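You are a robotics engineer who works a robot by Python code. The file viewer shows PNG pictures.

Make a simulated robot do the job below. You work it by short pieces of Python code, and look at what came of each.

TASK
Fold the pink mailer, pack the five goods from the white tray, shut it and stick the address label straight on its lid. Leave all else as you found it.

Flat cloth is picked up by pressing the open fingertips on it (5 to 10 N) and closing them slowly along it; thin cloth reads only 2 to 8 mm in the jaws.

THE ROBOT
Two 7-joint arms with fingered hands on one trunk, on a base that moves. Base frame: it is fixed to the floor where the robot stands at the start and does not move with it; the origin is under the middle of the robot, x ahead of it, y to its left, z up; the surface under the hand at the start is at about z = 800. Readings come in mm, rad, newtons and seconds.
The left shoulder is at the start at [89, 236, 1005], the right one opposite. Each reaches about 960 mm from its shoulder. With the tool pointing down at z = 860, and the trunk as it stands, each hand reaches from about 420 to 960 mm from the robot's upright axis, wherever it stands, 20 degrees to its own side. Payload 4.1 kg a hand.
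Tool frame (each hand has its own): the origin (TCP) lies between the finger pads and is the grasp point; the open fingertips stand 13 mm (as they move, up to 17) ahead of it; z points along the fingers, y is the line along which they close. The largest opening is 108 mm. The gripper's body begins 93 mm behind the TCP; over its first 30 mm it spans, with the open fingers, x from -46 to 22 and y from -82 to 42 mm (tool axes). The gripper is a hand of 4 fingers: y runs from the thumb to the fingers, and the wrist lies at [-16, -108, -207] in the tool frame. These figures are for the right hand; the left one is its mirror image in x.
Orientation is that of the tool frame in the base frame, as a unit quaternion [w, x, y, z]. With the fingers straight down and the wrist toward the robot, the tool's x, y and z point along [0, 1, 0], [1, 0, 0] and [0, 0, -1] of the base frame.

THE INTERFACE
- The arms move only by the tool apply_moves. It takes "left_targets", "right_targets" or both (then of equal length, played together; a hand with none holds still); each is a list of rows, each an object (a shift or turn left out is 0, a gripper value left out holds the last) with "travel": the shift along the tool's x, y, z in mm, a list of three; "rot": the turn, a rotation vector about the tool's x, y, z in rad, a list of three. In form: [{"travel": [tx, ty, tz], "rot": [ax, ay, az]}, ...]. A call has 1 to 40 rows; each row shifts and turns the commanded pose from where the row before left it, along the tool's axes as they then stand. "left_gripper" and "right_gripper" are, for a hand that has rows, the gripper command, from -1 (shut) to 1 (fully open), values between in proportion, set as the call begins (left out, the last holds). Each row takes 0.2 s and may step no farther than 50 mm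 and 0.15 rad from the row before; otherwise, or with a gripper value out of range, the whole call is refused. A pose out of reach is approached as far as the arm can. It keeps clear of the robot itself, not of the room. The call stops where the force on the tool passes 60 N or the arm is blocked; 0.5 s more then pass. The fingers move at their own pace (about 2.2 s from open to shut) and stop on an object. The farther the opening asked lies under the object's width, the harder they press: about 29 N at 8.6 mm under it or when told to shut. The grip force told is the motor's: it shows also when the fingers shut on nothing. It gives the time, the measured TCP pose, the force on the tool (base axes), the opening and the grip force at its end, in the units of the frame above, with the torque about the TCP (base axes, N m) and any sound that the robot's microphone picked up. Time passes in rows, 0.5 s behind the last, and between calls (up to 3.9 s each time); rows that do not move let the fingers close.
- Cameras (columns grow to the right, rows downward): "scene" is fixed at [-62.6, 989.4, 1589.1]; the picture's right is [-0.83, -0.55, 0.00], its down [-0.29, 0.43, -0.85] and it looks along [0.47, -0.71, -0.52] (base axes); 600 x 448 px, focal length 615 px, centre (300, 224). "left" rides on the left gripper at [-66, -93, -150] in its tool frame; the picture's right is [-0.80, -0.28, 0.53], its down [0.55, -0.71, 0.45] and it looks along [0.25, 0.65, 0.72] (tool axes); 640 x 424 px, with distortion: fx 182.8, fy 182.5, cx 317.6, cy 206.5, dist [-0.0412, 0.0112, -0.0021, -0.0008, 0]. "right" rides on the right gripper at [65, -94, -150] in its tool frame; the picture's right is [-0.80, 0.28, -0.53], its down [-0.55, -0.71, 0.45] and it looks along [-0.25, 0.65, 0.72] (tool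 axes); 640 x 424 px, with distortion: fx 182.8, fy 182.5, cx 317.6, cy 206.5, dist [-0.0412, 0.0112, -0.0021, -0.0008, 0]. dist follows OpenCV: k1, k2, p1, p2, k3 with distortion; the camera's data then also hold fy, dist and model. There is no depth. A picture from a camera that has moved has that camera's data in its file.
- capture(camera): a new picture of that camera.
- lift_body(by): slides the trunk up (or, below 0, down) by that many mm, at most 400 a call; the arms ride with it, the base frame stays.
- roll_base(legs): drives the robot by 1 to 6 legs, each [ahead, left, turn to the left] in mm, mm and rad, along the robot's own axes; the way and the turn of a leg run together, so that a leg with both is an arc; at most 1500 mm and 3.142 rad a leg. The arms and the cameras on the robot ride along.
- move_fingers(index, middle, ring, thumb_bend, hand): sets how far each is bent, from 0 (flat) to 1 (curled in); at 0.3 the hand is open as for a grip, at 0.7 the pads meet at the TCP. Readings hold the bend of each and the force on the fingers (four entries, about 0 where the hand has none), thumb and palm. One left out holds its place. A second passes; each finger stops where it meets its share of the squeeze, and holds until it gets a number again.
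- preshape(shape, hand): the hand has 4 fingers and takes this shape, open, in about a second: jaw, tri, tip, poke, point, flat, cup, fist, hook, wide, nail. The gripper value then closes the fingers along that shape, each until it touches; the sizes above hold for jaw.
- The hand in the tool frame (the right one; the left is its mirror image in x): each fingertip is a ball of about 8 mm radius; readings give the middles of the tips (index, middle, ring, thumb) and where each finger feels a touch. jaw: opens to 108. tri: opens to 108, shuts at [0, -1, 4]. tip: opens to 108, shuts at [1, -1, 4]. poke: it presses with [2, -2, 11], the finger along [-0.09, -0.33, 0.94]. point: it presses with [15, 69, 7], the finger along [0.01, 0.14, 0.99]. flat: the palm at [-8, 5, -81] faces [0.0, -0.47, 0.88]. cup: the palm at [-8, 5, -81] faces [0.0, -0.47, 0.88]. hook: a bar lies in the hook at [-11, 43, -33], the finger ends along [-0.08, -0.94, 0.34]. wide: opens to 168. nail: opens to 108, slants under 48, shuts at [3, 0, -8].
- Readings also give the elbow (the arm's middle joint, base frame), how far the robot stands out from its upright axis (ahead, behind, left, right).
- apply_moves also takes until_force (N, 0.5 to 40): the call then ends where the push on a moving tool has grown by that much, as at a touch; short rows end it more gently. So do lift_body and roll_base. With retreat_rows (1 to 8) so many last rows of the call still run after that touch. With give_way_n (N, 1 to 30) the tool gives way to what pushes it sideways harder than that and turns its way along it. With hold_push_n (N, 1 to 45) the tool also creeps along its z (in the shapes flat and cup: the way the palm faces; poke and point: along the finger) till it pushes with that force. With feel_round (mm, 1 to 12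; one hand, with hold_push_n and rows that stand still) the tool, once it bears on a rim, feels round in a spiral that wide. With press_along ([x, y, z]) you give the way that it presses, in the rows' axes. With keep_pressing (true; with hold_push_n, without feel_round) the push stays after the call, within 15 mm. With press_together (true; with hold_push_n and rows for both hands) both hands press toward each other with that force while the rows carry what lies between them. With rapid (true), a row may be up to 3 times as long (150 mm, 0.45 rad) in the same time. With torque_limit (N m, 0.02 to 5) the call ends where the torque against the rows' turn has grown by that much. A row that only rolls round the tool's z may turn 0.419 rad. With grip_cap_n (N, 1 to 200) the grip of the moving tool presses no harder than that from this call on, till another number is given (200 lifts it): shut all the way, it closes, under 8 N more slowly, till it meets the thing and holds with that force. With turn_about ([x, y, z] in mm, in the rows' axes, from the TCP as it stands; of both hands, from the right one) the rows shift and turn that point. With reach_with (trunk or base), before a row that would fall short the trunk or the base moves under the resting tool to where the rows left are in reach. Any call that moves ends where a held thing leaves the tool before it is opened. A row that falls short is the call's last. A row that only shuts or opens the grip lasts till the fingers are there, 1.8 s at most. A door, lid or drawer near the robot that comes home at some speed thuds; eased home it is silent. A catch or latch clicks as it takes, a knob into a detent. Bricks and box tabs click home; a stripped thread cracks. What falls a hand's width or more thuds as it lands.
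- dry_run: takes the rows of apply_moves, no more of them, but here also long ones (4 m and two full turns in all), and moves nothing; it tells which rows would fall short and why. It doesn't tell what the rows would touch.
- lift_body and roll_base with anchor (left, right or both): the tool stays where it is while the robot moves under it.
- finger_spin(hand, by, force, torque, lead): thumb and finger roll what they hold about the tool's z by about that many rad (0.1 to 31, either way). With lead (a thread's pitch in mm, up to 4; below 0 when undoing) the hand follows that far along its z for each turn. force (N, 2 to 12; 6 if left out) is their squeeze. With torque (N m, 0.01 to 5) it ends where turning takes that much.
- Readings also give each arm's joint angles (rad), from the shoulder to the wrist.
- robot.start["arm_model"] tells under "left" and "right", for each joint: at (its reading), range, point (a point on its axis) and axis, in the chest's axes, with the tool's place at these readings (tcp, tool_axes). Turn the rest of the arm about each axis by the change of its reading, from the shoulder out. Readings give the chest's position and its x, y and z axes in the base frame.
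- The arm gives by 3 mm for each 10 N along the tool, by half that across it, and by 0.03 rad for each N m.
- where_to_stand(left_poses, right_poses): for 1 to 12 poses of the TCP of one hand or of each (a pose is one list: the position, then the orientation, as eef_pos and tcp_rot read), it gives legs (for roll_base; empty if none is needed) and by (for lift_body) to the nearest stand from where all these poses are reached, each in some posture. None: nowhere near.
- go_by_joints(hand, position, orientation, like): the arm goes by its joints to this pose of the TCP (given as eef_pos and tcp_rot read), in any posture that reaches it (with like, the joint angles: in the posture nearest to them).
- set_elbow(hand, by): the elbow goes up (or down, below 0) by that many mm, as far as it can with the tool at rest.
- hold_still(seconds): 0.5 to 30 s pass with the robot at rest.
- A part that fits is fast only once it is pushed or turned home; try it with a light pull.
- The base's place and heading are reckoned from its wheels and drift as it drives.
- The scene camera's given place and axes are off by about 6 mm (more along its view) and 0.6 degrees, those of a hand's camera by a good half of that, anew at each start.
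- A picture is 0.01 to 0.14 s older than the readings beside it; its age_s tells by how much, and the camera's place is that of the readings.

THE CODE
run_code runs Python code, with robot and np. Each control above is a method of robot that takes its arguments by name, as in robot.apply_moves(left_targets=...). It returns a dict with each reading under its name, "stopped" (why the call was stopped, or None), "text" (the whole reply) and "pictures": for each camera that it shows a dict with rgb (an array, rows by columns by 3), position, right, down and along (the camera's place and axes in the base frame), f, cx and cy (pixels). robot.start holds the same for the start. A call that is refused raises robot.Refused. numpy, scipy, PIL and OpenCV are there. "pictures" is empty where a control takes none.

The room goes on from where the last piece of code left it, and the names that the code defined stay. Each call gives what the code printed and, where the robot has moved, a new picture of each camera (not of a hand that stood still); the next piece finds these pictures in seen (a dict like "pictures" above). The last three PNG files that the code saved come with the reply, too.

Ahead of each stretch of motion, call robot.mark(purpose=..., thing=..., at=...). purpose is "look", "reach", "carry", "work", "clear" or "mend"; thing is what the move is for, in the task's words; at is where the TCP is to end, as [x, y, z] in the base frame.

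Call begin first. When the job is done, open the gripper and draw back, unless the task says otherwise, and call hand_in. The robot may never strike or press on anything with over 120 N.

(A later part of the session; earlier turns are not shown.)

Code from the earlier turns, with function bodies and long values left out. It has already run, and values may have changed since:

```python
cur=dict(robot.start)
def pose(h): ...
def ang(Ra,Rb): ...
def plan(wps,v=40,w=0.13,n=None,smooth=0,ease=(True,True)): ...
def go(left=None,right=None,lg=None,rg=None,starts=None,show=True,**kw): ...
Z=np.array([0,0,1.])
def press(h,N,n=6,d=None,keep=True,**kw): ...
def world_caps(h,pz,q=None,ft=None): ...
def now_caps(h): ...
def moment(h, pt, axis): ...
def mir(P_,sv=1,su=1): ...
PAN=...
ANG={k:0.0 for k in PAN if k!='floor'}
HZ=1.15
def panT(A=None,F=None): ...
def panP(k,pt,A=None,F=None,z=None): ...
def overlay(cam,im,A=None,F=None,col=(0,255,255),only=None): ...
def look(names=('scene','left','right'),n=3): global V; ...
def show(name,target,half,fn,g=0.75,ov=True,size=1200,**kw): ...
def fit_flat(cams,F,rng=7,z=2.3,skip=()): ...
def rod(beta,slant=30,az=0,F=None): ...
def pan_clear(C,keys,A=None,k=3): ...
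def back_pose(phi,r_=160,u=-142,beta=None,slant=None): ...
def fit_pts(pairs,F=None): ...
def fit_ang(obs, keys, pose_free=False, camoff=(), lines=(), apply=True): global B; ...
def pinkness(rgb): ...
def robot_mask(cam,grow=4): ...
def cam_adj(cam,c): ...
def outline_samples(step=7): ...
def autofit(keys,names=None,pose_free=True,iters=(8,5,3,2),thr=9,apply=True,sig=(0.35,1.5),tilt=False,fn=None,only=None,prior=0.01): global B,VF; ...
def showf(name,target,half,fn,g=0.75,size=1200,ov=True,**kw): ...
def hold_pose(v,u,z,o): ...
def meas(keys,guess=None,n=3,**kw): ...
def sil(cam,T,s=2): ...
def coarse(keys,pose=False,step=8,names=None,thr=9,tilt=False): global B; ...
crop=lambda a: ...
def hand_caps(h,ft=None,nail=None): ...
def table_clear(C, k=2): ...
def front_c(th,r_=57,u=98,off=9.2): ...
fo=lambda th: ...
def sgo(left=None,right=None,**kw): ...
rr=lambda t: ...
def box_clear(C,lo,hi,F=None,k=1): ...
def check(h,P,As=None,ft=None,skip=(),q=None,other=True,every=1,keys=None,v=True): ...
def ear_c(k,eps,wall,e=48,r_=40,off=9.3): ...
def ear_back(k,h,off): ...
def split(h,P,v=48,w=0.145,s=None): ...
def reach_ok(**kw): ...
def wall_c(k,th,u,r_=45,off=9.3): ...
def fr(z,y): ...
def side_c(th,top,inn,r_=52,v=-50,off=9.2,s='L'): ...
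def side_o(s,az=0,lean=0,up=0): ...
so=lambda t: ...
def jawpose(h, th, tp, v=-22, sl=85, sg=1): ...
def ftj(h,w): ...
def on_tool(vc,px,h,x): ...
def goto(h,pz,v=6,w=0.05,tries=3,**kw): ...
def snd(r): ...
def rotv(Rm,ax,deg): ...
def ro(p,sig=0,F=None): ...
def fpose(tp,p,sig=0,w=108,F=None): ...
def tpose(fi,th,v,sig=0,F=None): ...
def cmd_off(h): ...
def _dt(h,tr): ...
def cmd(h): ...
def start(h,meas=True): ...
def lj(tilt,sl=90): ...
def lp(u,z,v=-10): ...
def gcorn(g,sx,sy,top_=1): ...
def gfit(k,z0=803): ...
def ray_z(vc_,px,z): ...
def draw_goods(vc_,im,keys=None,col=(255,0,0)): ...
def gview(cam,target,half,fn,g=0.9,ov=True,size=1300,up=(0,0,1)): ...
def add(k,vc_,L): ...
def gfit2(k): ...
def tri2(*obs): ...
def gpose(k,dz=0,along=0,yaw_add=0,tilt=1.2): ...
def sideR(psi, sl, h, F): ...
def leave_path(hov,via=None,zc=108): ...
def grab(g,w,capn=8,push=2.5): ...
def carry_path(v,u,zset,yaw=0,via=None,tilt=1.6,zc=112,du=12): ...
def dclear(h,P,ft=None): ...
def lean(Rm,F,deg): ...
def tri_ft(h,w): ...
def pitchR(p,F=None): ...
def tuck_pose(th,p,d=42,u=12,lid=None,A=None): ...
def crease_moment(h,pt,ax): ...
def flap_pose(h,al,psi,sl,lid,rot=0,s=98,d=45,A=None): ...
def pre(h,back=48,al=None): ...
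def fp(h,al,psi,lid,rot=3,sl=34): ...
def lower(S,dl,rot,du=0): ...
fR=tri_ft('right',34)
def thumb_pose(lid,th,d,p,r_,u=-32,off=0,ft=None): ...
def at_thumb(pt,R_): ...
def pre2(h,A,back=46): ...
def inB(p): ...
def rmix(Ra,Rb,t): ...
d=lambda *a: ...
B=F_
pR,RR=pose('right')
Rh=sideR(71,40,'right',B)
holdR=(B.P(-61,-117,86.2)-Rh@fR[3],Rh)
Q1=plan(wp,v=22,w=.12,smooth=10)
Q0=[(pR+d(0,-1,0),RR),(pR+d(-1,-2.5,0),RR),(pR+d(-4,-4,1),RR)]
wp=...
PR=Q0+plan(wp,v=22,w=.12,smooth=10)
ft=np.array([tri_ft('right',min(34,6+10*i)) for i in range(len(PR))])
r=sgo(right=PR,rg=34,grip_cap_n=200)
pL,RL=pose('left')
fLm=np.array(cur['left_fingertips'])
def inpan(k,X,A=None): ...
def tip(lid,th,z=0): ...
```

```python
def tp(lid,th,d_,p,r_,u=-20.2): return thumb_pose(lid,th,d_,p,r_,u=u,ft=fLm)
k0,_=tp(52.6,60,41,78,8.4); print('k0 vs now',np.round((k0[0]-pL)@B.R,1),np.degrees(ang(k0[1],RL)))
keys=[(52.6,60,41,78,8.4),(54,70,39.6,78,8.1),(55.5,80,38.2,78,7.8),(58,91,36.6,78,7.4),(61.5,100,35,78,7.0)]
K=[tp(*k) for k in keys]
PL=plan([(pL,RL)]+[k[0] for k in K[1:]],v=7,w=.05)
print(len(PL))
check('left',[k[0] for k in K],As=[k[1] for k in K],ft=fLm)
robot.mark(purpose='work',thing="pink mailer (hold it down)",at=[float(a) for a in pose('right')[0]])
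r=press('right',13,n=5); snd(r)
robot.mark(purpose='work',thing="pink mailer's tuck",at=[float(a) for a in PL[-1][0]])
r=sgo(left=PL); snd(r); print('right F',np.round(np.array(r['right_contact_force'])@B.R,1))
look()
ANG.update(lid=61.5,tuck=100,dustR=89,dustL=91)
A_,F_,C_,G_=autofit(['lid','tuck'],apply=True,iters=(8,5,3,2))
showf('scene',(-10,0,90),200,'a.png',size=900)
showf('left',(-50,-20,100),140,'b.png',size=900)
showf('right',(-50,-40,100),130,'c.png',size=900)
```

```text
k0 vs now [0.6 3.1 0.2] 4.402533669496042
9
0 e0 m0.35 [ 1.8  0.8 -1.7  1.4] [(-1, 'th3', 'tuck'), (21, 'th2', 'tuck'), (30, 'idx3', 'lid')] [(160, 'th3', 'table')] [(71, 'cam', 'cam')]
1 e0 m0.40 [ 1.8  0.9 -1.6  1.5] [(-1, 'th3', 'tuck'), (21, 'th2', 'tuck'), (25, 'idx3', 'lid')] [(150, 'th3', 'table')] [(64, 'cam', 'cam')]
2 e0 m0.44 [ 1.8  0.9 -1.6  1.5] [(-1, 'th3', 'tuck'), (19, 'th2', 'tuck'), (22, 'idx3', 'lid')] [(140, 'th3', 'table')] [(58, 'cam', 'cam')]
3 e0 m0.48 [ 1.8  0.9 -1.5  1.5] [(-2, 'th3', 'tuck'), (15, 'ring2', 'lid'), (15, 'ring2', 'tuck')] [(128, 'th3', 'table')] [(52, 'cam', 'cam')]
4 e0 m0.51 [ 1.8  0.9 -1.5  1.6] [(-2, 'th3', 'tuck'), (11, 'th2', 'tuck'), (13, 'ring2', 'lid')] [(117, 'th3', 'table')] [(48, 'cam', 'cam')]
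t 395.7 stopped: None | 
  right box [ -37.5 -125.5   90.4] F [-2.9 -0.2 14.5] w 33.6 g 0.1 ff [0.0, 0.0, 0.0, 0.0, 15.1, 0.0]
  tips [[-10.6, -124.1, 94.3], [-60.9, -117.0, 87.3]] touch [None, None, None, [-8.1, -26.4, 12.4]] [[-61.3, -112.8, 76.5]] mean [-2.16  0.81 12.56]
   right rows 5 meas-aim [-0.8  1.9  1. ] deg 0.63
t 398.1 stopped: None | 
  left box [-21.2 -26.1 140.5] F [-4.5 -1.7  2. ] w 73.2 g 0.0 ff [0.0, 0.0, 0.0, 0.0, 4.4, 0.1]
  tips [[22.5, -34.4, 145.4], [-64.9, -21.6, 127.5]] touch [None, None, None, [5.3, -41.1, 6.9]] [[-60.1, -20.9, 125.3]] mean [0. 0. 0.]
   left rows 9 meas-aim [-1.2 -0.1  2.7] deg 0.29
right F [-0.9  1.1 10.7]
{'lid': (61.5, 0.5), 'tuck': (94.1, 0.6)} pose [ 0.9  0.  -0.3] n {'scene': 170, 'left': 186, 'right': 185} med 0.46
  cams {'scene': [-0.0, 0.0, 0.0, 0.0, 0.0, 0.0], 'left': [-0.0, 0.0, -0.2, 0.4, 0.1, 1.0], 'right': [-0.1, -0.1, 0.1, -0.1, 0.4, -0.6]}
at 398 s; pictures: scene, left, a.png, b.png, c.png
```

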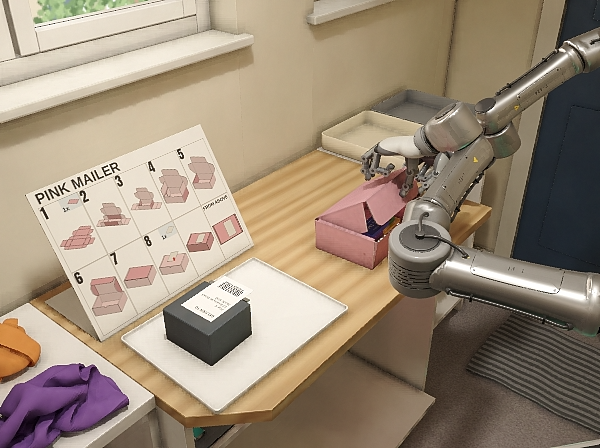

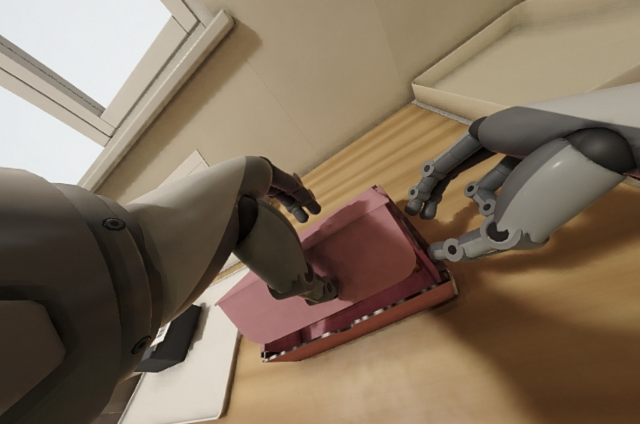

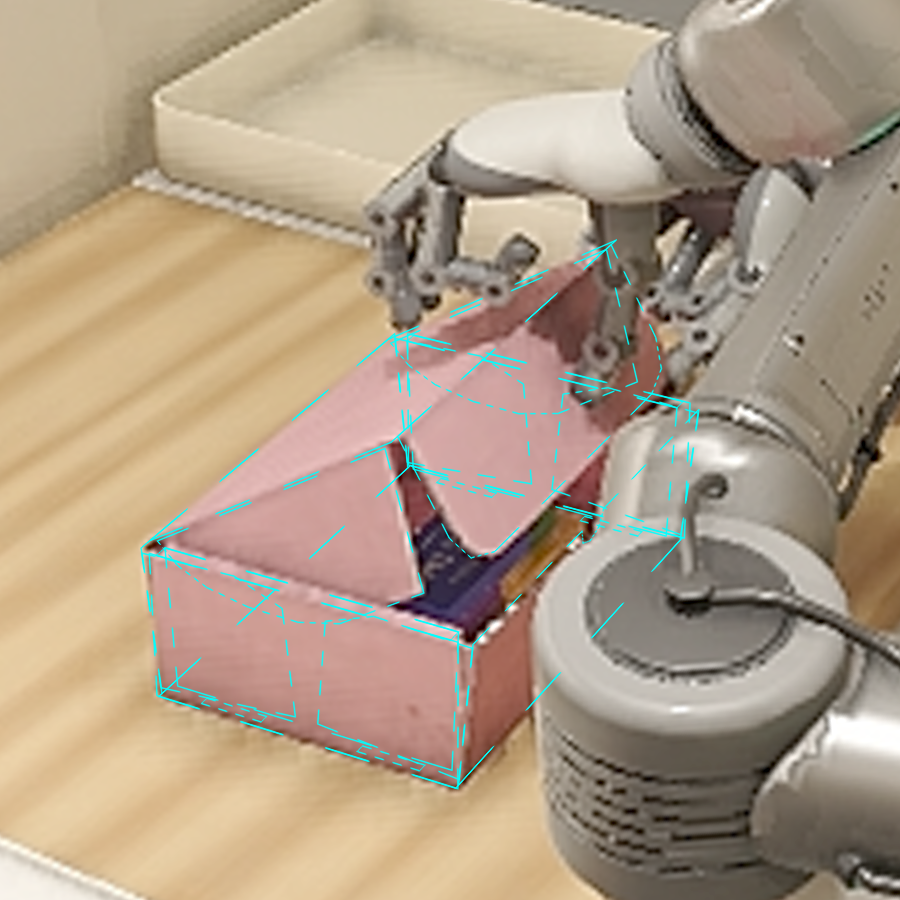

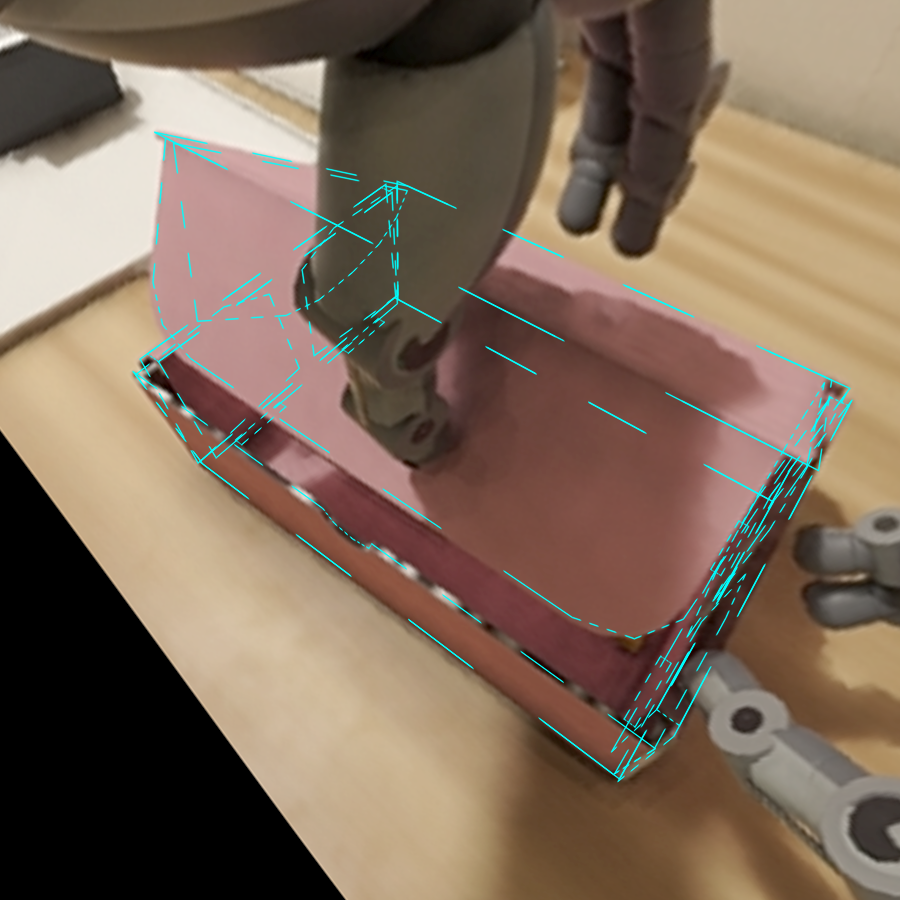

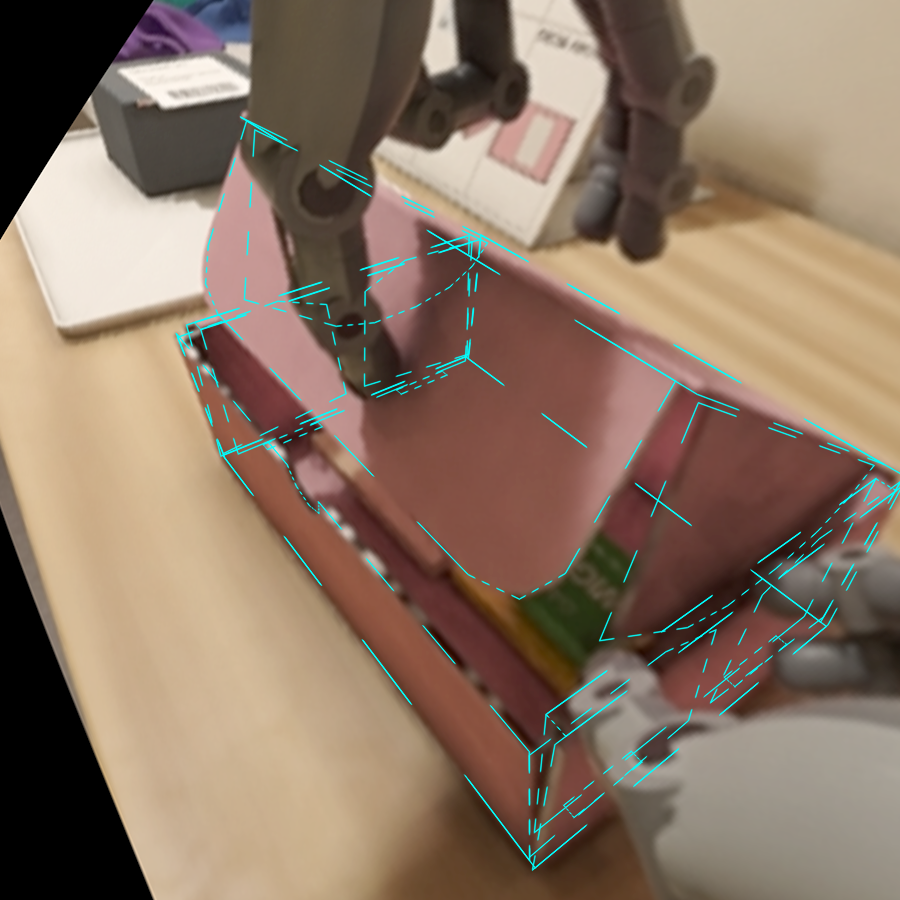

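```python
pL,RL=pose('left'); fLm=np.array(cur['left_fingertips'])
print('thumb in tuck',inpan('tuck',pL+RL@fLm[3]), 'fingers in lid',inpan('lid',pL+RL@fLm[0]),inpan('lid',pL+RL@fLm[1]),inpan('lid',pL+RL@fLm[2]))
print(tip(ANG['lid'],ANG['tuck']))
tt=inpan('tuck',pL+RL@fLm[3]); d0=tt[0]-292; r0=-tt[2]; u0=tt[1]
def tp(lid,th,d_,p,r_,u=None): return thumb_pose(lid,th,d_,p,r_,u=u0 if u is None else u,ft=fLm)
k0,_=tp(ANG['lid'],ANG['tuck'],d0,78,r0); print('k0 vs now',np.round((k0[0]-pL)@B.R,1),np.degrees(ang(k0[1],RL)))
for k in [(64,96,d0-.5,78,r0),(68,97,d0-1,79,r0),(72,96,d0-1,81,r0),(75,95,d0-1,83,r0),(78,93,d0-1,85,r0),(78,93,d0-1,86,r0)]:
    pz,A=tp(*k); C=world_caps('left',pz,None,fLm)
    print(k[:2],k[3],'tip',tip(k[0],k[1])[0],'thumb',inB(pz[0]+pz[1]@fLm[3]),'fing',inpan('lid',pz[0]+pz[1]@fLm[0],A),inpan('lid',pz[0]+pz[1]@fLm[1],A),pan_clear(C,list(PAN),A,400)[:4])
```

```text
thumb in tuck [328.8 -21.9  -8.4] fingers in lid [236.1 -34.3 -25. ] [236.7 -15.9 -25.2] [ 3.175e+02 -1.000e-01 -3.280e+01]
(array([-73.2,  -0. ,  97.6]), array([-40.2,  -0. , 155.3]))
k0 vs now [-0.1 -0.3  0.2] 0.42652618563828043
(64, 96) 78 tip [-72.1  -0.   89.8] thumb [-66.8 -21.9 120.7] fing [232.5 -34.9 -22.6] [233.  -16.5 -23. ] [(-1, 'th3', 'tuck'), (11, 'th2', 'tuck'), (15, 'idx3', 'lid'), (15, 'mid3', 'lid')]
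(68, 97) 79 tip [-71.8   0.   78.7] thumb [-69.  -21.9 110.4] fing [226.9 -34.9 -17.1] [227.3 -16.5 -17.5] [(-1, 'th3', 'tuck'), (9, 'idx3', 'lid'), (9, 'th2', 'tuck'), (10, 'mid3', 'lid')]
(72, 96) 81 tip [-72.8   0.   68.4] thumb [-71.7 -21.9 100.2] fing [222.2 -34.9  -9.6] [222.6 -16.5 -10. ] [(-1, 'th3', 'tuck'), (2, 'idx3', 'lid'), (2, 'mid3', 'lid'), (7, 'th2', 'tuck')]
(75, 95) 83 tip [-73.4   0.   60.7] thumb [-73.4 -21.9  92.5] fing [219.  -34.9  -2.9] [219.3 -16.5  -3.4] [(-5, 'idx3', 'lid'), (-5, 'mid3', 'lid'), (-1, 'th3', 'tuck'), (5, 'th2', 'tuck')]
(78, 93) 85 tip [-74.7   0.   53.2] thumb [-75.3 -21.9  85. ] fing [217.  -34.9   3.9] [217.3 -16.5   3.4] [(-8, 'idx3', 'lid'), (-8, 'mid3', 'lid'), (-1, 'th3', 'tuck'), (2, 'th3', 'front')]
(78, 93) 86 tip [-74.7   0.   53.2] thumb [-75.3 -21.9  85. ] fing [216.4 -34.9   5.4] [216.7 -16.5   4.8] [(-9, 'mid3', 'lid'), (-8, 'idx3', 'lid'), (-1, 'th3', 'tuck'), (2, 'th3', 'front')]
at 398 s; pictures: none, as the robot has not moved
```

```python
cmd=start('left'); off=cmd[0]-pL; print('cmd-meas',np.round(off@B.R,1))
keys=[(64,96,d0-.5,78,r0),(68,97,d0-1,79,r0),(73.3,96,d0-1,81,r0)]
K=[tp(*k)[0] for k in keys]; K=[(p+off*np.array([1,1,.6]),R_) for p,R_ in K]
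PL=plan([cmd]+K,v=6,w=.05); print(len(PL))
robot.mark(purpose='work',thing="pink mailer's tuck",at=[float(a) for a in PL[-1][0]])
r=sgo(left=PL); snd(r); print('right F',np.round(np.array(r['right_contact_force'])@B.R,1))
look()
ANG.update(lid=73,tuck=96)
A_,F_,C_,G_=autofit(['lid'],apply=True,iters=(8,5,3,2))
showf('scene',(-10,0,80),190,'a.png',size=900)
showf('left',(-50,-20,90),140,'b.png',size=900)
showf('right',(-50,-40,90),130,'c.png',size=900)
```

```text
cmd-meas [ 1.4  0.6 -2.5]
8
Traceback (most recent call last):
  File "code228", line 7, in <module>
    r=sgo(left=PL); snd(r); print('right F',np.round(np.array(r['right_contact_force'])@B.R,1))
  File "code74", line 7, in sgo
    return go(left=left,right=right,**kw)
  File "code15", line 10, in go
    s=(starts or {}).get(h) or start(h); ps=list(ps)+[ps[-1]]*(n-len(ps))
                               ~~~~~^^^
  File "code138", line 4, in start
    return cmd(h) or _start_old(h)
           ~~~^^^
TypeError: 'tuple' object is not callable
at 398 s; pictures: scene
```

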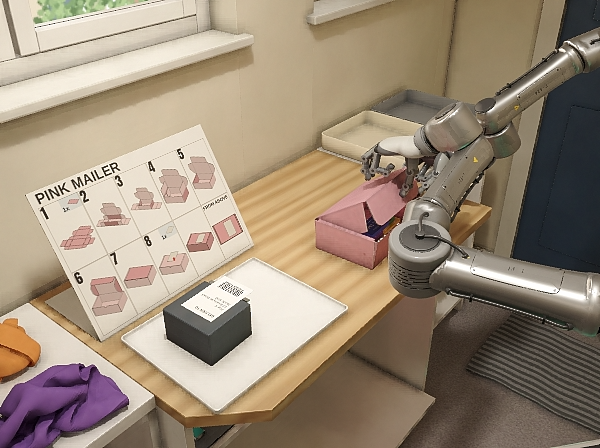

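```python
import linecache
cmdL=cmd
L_=linecache.cache['code137'][2]; exec(''.join(L_[3:11]),globals())
c_=start('left'); print(np.round(c_[0]-cmdL[0],2))
robot.mark(purpose='work',thing="pink mailer's tuck",at=[float(a) for a in PL[-1][0]])
r=sgo(left=PL); snd(r); print('right F',np.round(np.array(r['right_contact_force'])@B.R,1))
look()
ANG.update(lid=73,tuck=96)
A_,F_,C_,G_=autofit(['lid'],apply=True,iters=(8,5,3,2))
showf('scene',(-10,0,80),190,'a.png',size=900)
showf('left',(-50,-20,90),140,'b.png',size=900)
showf('right',(-50,-40,90),130,'c.png',size=900)
```

```text
[0. 0. 0.]
t 400.3 stopped: None | 
  left box [-27.6 -26.2 107.6] F [-3.4  0.6  4.7] w 72.3 g 0.0 ff [0.3, 2.6, 0.2, 0.0, 4.0, 0.0]
  tips [[16.4, -34.5, 110.6], [-70.9, -21.6, 97.8]] touch [None, [10.4, 44.4, 13.6], None, [4.5, -37.5, 7.0]] [[18.4, -15.7, 101.4], [-63.4, -21.7, 94.6]] mean [0. 0. 0.]
   left rows 8 meas-aim [-1.  -0.2  1.5] deg 0.35
right F [-0.1 -0.1 13.7]
{'lid': (71.4, 0.5)} pose [-0.6 -0.1 -0.2] n {'scene': 157, 'left': 150, 'right': 136} med 0.45
  cams {'scene': [-0.0, 0.0, -0.0, 0.0, 0.0, 0.0], 'left': [0.1, 0.0, -0.0, 0.3, -0.2, 1.2], 'right': [-0.2, -0.1, -0.0, -0.2, 0.7, -0.7]}
at 400 s; pictures: scene, left, a.png, b.png, c.png
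```

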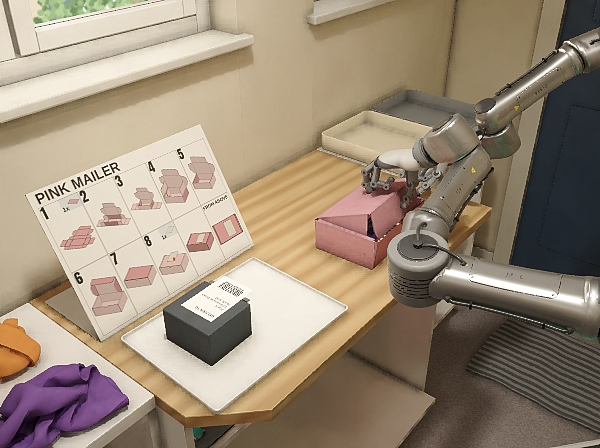

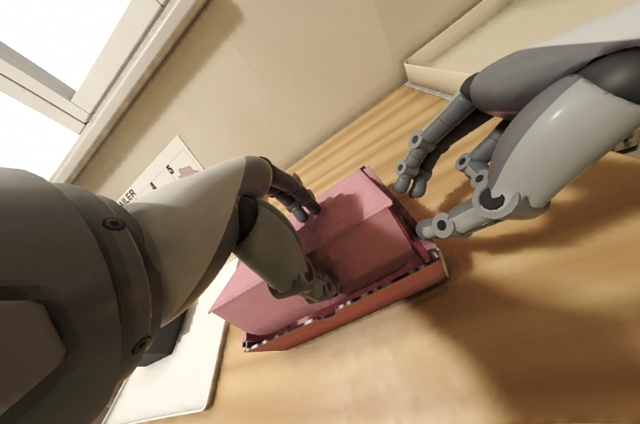

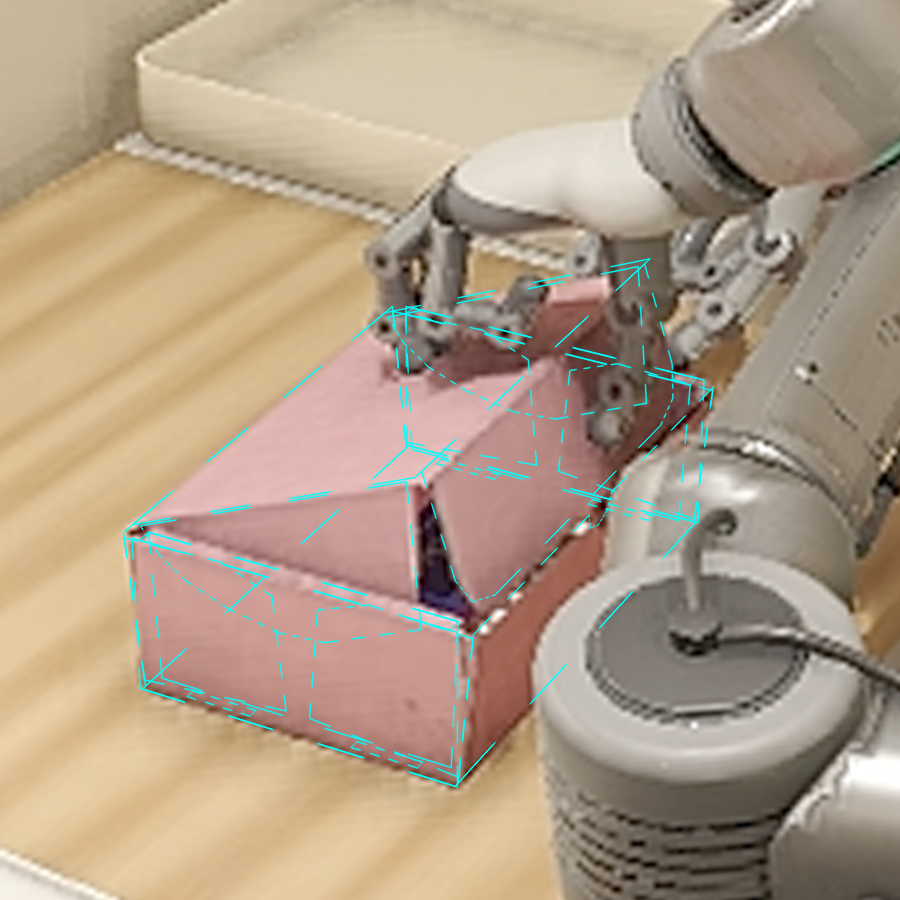

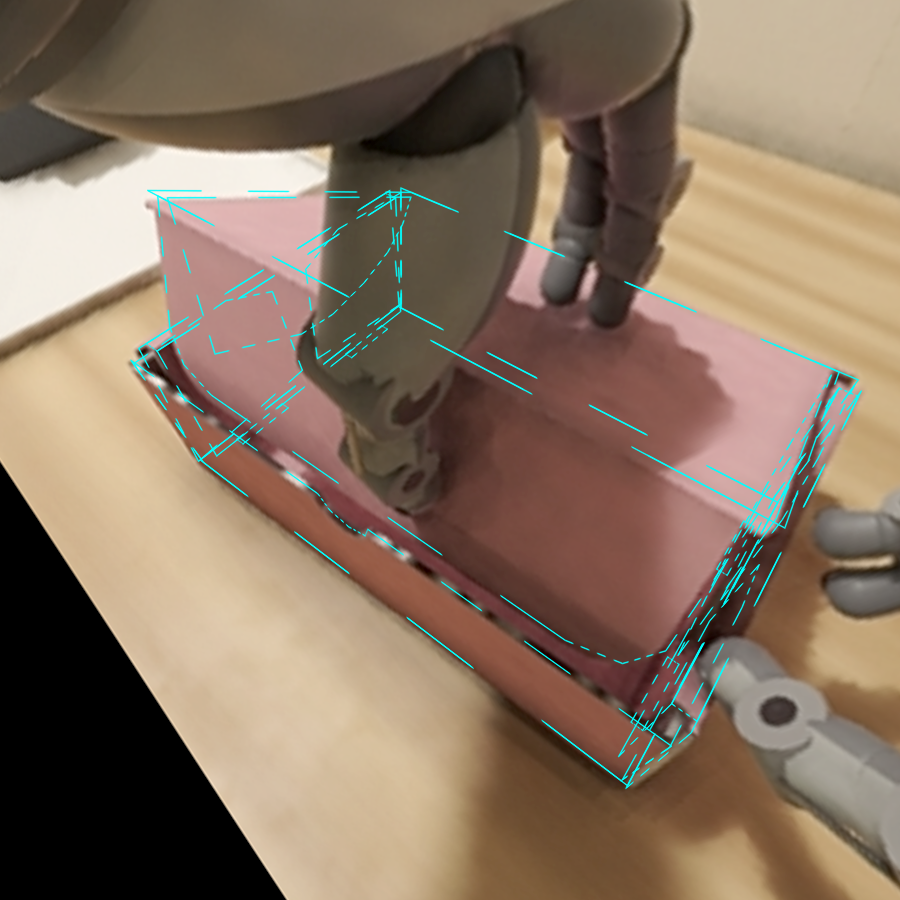

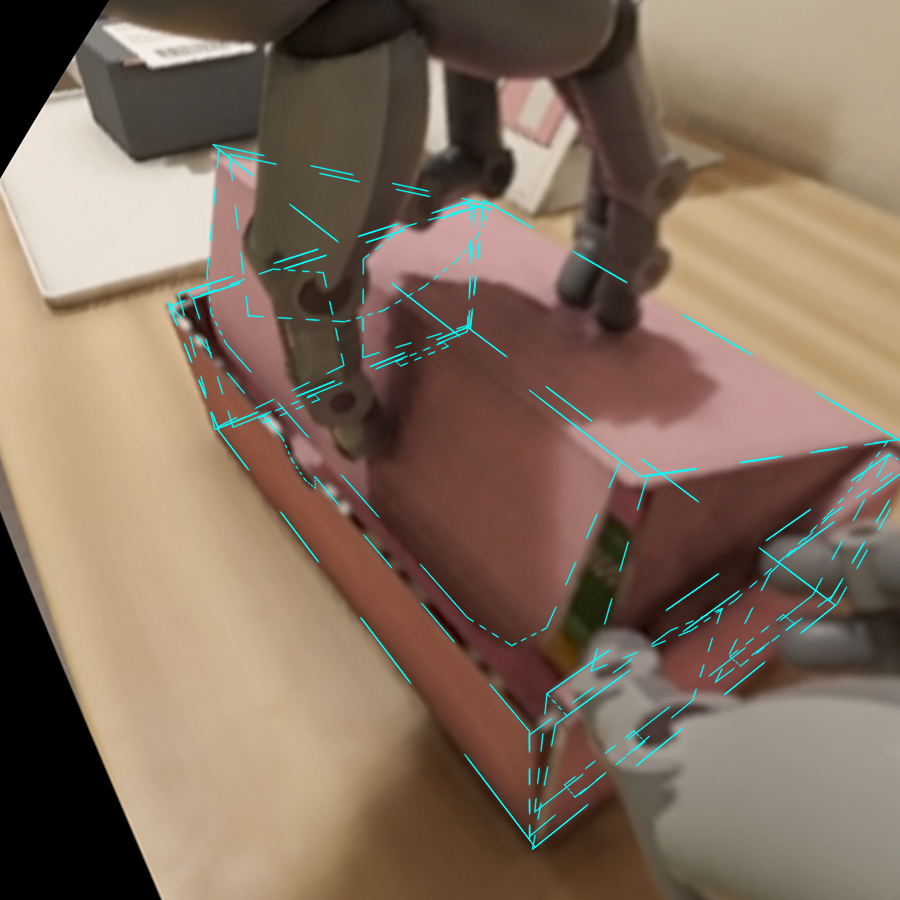

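```python
ANG.update(lid=73,tuck=95)
pL,RL=pose('left'); fLm=np.array(cur['left_fingertips'])
ff_=inpan('lid',pL+RL@fLm[1]); print(ff_,inpan('lid',pL+RL@fLm[0]),inpan('tuck',pL+RL@fLm[3]))
s0=ff_[0]-147.5; uf=ff_[1]; rf=-ff_[2]
def rest_th(lid):
    # tuck angle at which its tip lies on the front wall's inner face
    best=None
    for th in np.arange(70,105,0.25):
        A=dict(ANG,lid=lid,tuck=th); X=panP('tuck',(358.5,0),A,z=0); zz=inpan('front',X,A)[2]-2*HZ
        if zz>=0: return th
def fing_pose(lid,s,p,r_=None,u=None):
    A=dict(ANG,lid=lid,tuck=rest_th(lid)); X=panP('lid',(147.5+s,uf if u is None else u),A,z=-(rf if r_ is None else r_)); Rm=pitchR(p); return (X-Rm@fLm[1],Rm),A
print(np.round((fing_pose(73,s0,81)[0][0]-pL)@B.R,1))
keys=[(73,s0,81),(74.5,s0+4,82),(77,s0+7,83.5),(81,s0+8,85.5),(88,s0+8,89),(93,s0+8,92),(96.5,s0+8,94)]
for k in keys:
    pz,A=fing_pose(*k); C=world_caps('left',pz,None,fLm)
    print(np.round(k,1),'th',A['tuck'],'tip',tip(k[0],A['tuck'])[0],'thumb',inB(pz[0]+pz[1]@fLm[3]),'mid',inB(pz[0]+pz[1]@fLm[1]),[x for x in pan_clear(C,list(PAN),A,400) if x[1][:3] not in('idx','mid')][:3])
check('left',[fing_pose(*k)[0] for k in keys],As=[fing_pose(*k)[1] for k in keys],ft=fLm)
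```

```text
[220.7 -15.9  -8.6] [220.2 -34.3  -8.2] [327.1 -21.8  -6.1]
[-0.   0.2  0.3]
[73.  73.2 81. ] th 90.25 tip [-78.9  -0.   68. ] thumb [-70.3 -21.3  98.4] mid [ 16.8 -15.9 111.1] [(-6, 'th3', 'tuck'), (6, 'th2', 'tuck'), (9, 'th2', 'lid')]
[74.5 77.2 82. ] th 90.5 tip [-78.4   0.   63.7] thumb [-75.2 -21.3  99.6] mid [ 12.1 -15.9 110.9] [(0, 'th3', 'tuck'), (11, 'th2', 'tuck'), (13, 'th2', 'lid')]
[77.  80.2 83.5] th 90.5 tip [-77.8  -0.   56.8] thumb [-79.8 -21.3  99.8] mid [  7.7 -15.9 108.8] [(6, 'th3', 'tuck'), (15, 'th2', 'tuck'), (16, 'th2', 'lid')]
[81.  81.2 85.5] th 90.0 tip [-76.8  -0.   45.9] thumb [-83.3 -21.3  97.9] mid [  4.5 -15.9 103.9] [(10, 'th3', 'tuck'), (14, 'th3', 'front'), (15, 'th3', 'lid')]
[88.  81.2 89. ] th 87.25 tip [-75.3   0.   27.4] thumb [-86.5 -21.3  93.8] mid [  1.5 -15.9  94.3] [(11, 'th3', 'front'), (14, 'th3', 'lid'), (14, 'th3', 'tuck')]
[93.  81.2 92. ] th 84.25 tip [-74.    0.   14.5] thumb [-87.8 -21.3  91.4] mid [  0.1 -15.9  87.4] [(9, 'th3', 'front'), (17, 'th3', 'lid'), (17, 'th3', 'tuck')]
[96.5 81.2 94. ] th 81.5 tip [-73.3   0.    5.5] thumb [-88.3 -21.3  89.5] mid [ -0.6 -15.9  82.4] [(7, 'th3', 'front'), (20, 'th3', 'lid'), (20, 'th3', 'tuck')]
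0 e0 m0.39 [ 1.8  0.8 -1.6  1.4] [(-6, 'th3', 'tuck'), (0, 'idx3', 'lid'), (1, 'mid3', 'lid')] [(89, 'th3', 'table')] [(42, 'cam', 'cam')]
1 e0 m0.42 [ 1.8  0.8 -1.6  1.5] [(0, 'idx3', 'lid'), (0, 'th3', 'tuck'), (1, 'mid3', 'lid')] [(91, 'th3', 'table')] [(42, 'cam', 'cam')]
2 e0 m0.44 [ 1.8  0.9 -1.6  1.5] [(0, 'idx3', 'lid'), (1, 'mid3', 'lid'), (6, 'th3', 'tuck')] [(91, 'th3', 'table')] [(43, 'cam', 'cam')]
3 e0 m0.47 [ 1.8  0.9 -1.5  1.5] [(0, 'idx3', 'lid'), (1, 'mid3', 'lid'), (10, 'th3', 'tuck')] [(89, 'th3', 'table')] [(43, 'cam', 'cam')]
4 e0 m0.50 [ 1.8  1.  -1.5  1.5] [(0, 'idx3', 'lid'), (1, 'mid3', 'lid'), (11, 'th3', 'front')] [(85, 'th3', 'table')] [(43, 'cam', 'cam')]
5 e0 m0.53 [ 1.8  1.1 -1.5  1.5] [(0, 'idx3', 'lid'), (1, 'mid3', 'lid'), (9, 'th3', 'front')] [(79, 'idx3', 'table')] [(44, 'cam', 'cam')]
6 e0 m0.55 [ 1.7  1.2 -1.5  1.5] [(0, 'idx3', 'lid'), (1, 'mid3', 'lid'), (7, 'th3', 'front')] [(74, 'idx3', 'table')] [(45, 'cam', 'cam')]
at 400 s; pictures: none, as the robot has not moved
```

```python
c_=start('left'); offz=np.array([0,0,-1.5])
keys=[(74.5,s0+4,82),(77,s0+7,83.5),(81,s0+8,85.5),(88,s0+8,89),(95,s0+8,93)]
K=[fing_pose(*k)[0] for k in keys]; K=[(p+offz,R_) for p,R_ in K]
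PL=plan([c_]+K,v=4,w=.035); print(len(PL))
robot.mark(purpose='work',thing="pink mailer's lid",at=[float(a) for a in PL[-1][0]])
r=sgo(left=PL,until_force=11); snd(r); print('right F',np.round(np.array(r['right_contact_force'])@B.R,1)); print(r['text'][:300])
look()
ANG.update(lid=94.5,tuck=83)
A_,F_,C_,G_=autofit([],apply=True,iters=(5,3,2),only=['outL','outR','front','back','floor','topL','topR'])
showf('scene',(-10,0,70),180,'a.png',size=900)
showf('left',(-30,-20,76),140,'b.png',size=900,ov=False)
showf('right',(-40,-40,76),130,'c.png',size=900,ov=False)
```

```text
10
t 402.9 stopped: None | 
  left box [-44.6 -26.9  90.6] F [ 1.6 -0.2  4.2] w 73.4 g 0.0 ff [0.0, 3.9, 0.1, 0.0, 0.1, 0.0]
  tips [[-0.8, -37.5, 85.2], [-88.9, -22.2, 89.9]] touch [None, [13.2, 44.1, 12.9], None, None] [[-1.1, -13.8, 75.7]] mean [0. 0. 0.]
   left rows 10 meas-aim [-0.8 -1.   1.7] deg 0.52
right F [ 0.  -0.1 11.7]
time: 402.9
left_eef_pos: [425.8, -152.9, 890.6]
left_tcp_rot: [-0.015, 0.725, 0.689, -0.016]
left_contact_force: [1.6, -0.3, 4.2]
left_torque: [0.02, -0.2, -0.03]
left_gripper_width: 73.4
left_gripper_force: 0.0
left_shape: tri
left_bend: [0.43, 0.43, 0.95, 0.42]
left_finger forces: [0.0, 3.9, 0.1,
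{} pose [ 0.9  0.9 -0.3] n {'scene': 114, 'left': 103, 'right': 90} med 0.35
  cams {'scene': [-0.0, -0.1, 0.0, -0.1, 0.0, -0.0], 'left': [0.3, -0.1, -0.1, -0.3, -1.0, 0.0], 'right': [0.0, -0.1, 0.0, -0.3, -0.2, -1.4]}
at 403 s; pictures: scene, left, a.png, b.png, c.png
```

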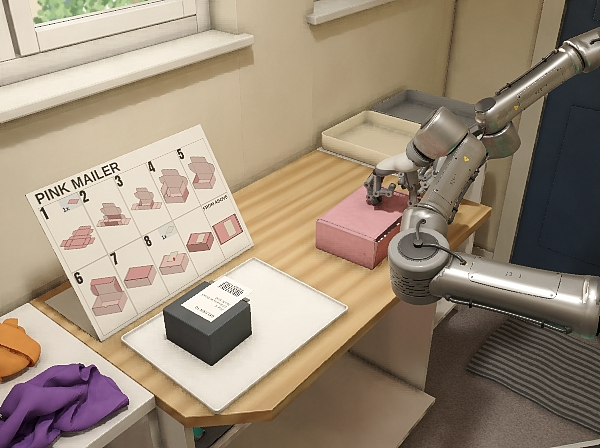

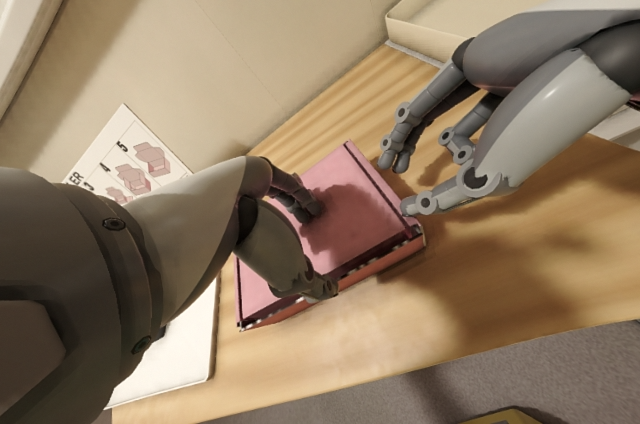

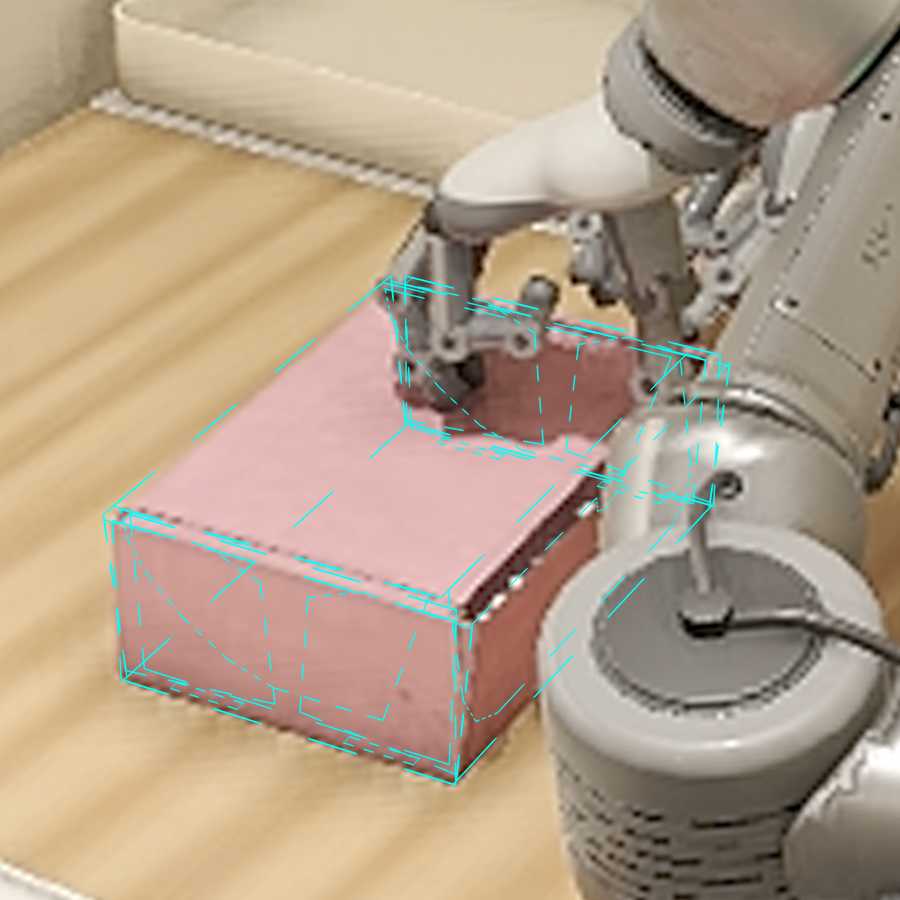

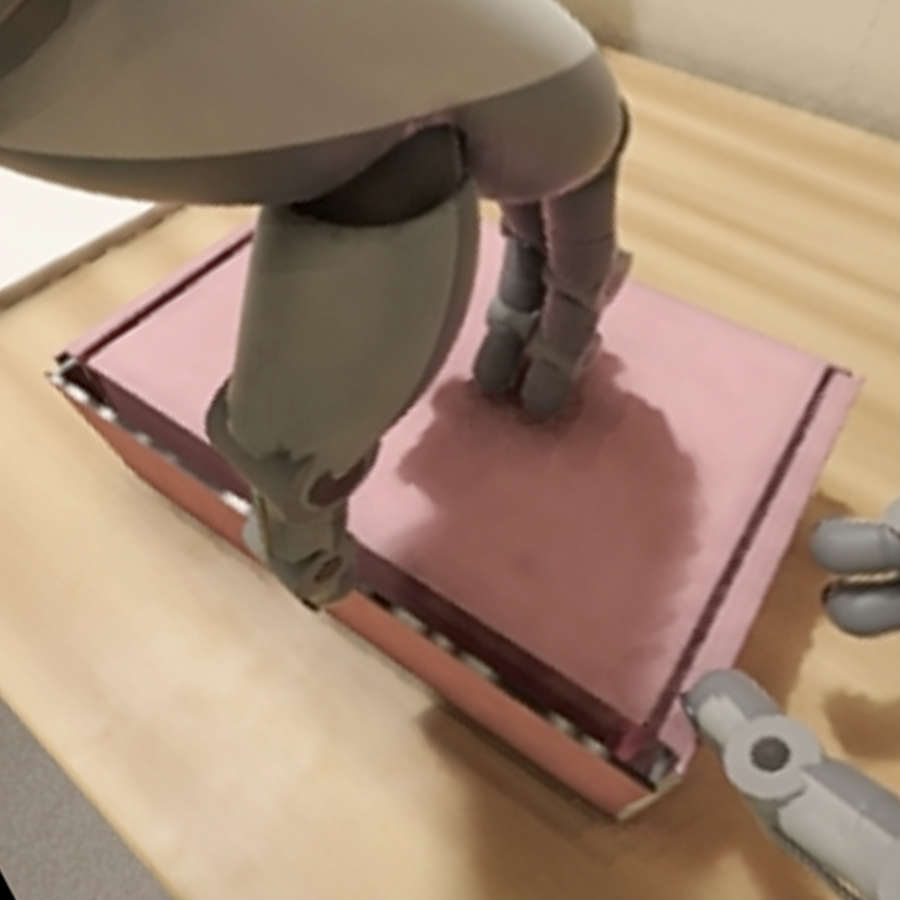

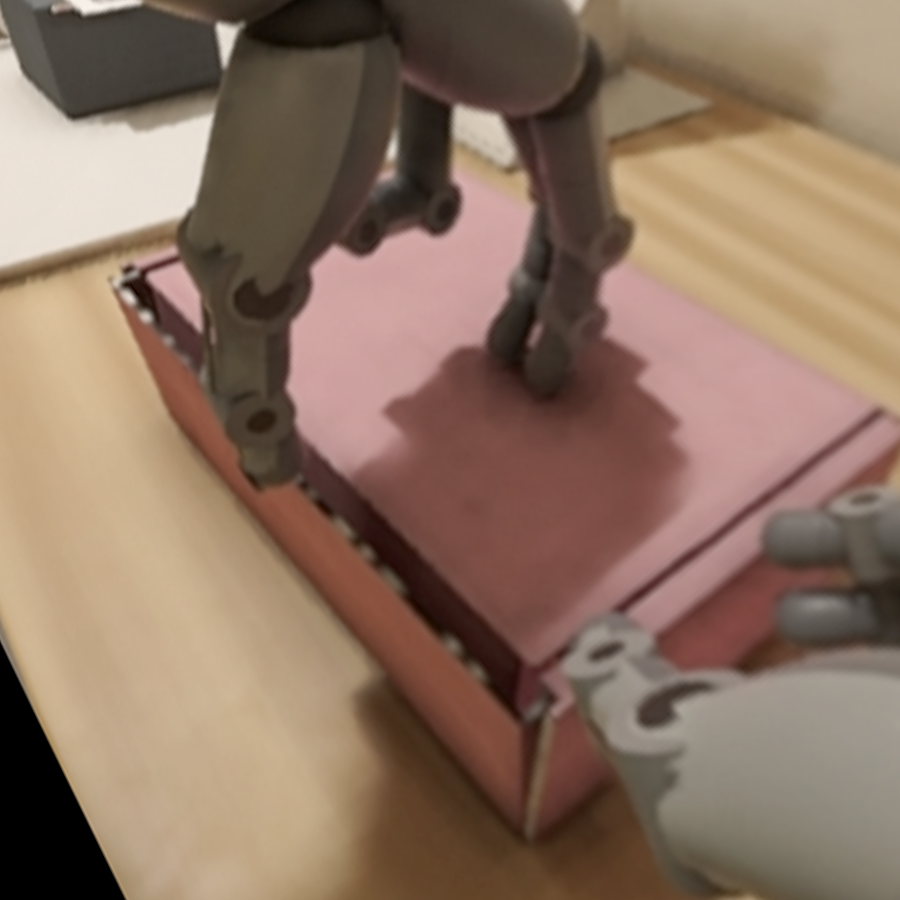

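```python
c_=start('left')
PL=[(c_[0]-Z*dz,c_[1]) for dz in (1,2,3,4,5,6)]
robot.mark(purpose='work',thing="pink mailer's lid (press home)",at=[float(a) for a in PL[-1][0]])
r=go(left=PL,until_force=4); snd(r); print('right F',np.round(np.array(r['right_contact_force'])@B.R,1))
look()
A_,F_,C_,G_=autofit(['back','lid'],apply=False,iters=(5,3,2))
showf('scene',(-10,0,70),180,'a.png',size=900,ov=False)
showf('left',(-30,-20,76),140,'b.png',size=900,ov=False)
showf('right',(-40,-40,76),130,'c.png',size=900,ov=False)
```

```text
t 405.2 stopped: stopped in row 6 (left hand): the force on the tool changed by as much as was asked; the commanded pose now lies on the row's line, as far along as the tool got | 
  left box [-44.7 -26.8  88.1] F [ 0.5 -0.9  5.4] w 72.6 g 0.0 ff [0.1, 3.9, 0.0, 0.1, 0.0, 0.0]
  tips [[-0.8, -37.0, 82.6], [-89.1, -22.6, 87.5]] touch [None, [13.1, 42.8, 13.4], None, None] [[-2.6, -13.4, 72.9]] mean [0. 0. 0.]
   left rows 6 meas-aim [-0.3  0.1  5.9] deg 0.51
TXT ["stopped in row 6 (left hand): the force on the tool changed by as much as was asked; the commanded pose now lies on the row's line, as far along as the tool got"]
right F [ 0.3 -1.6 13.9]
{'back': (86.9, 0.3), 'lid': (91.6, 0.5)} pose [-0.1 -1.5  0.2] n {'scene': 174, 'left': 143, 'right': 136} med 0.41
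  cams {'scene': [0.0, -0.0, 0.0, -0.0, -0.0, 0.0], 'left': [0.0, 0.0, -0.1, 0.1, -0.2, 0.4], 'right': [-0.1, 0.0, -0.0, -0.0, 0.4, -0.2]}
at 406 s; pictures: scene, a.png, b.png, c.png
```

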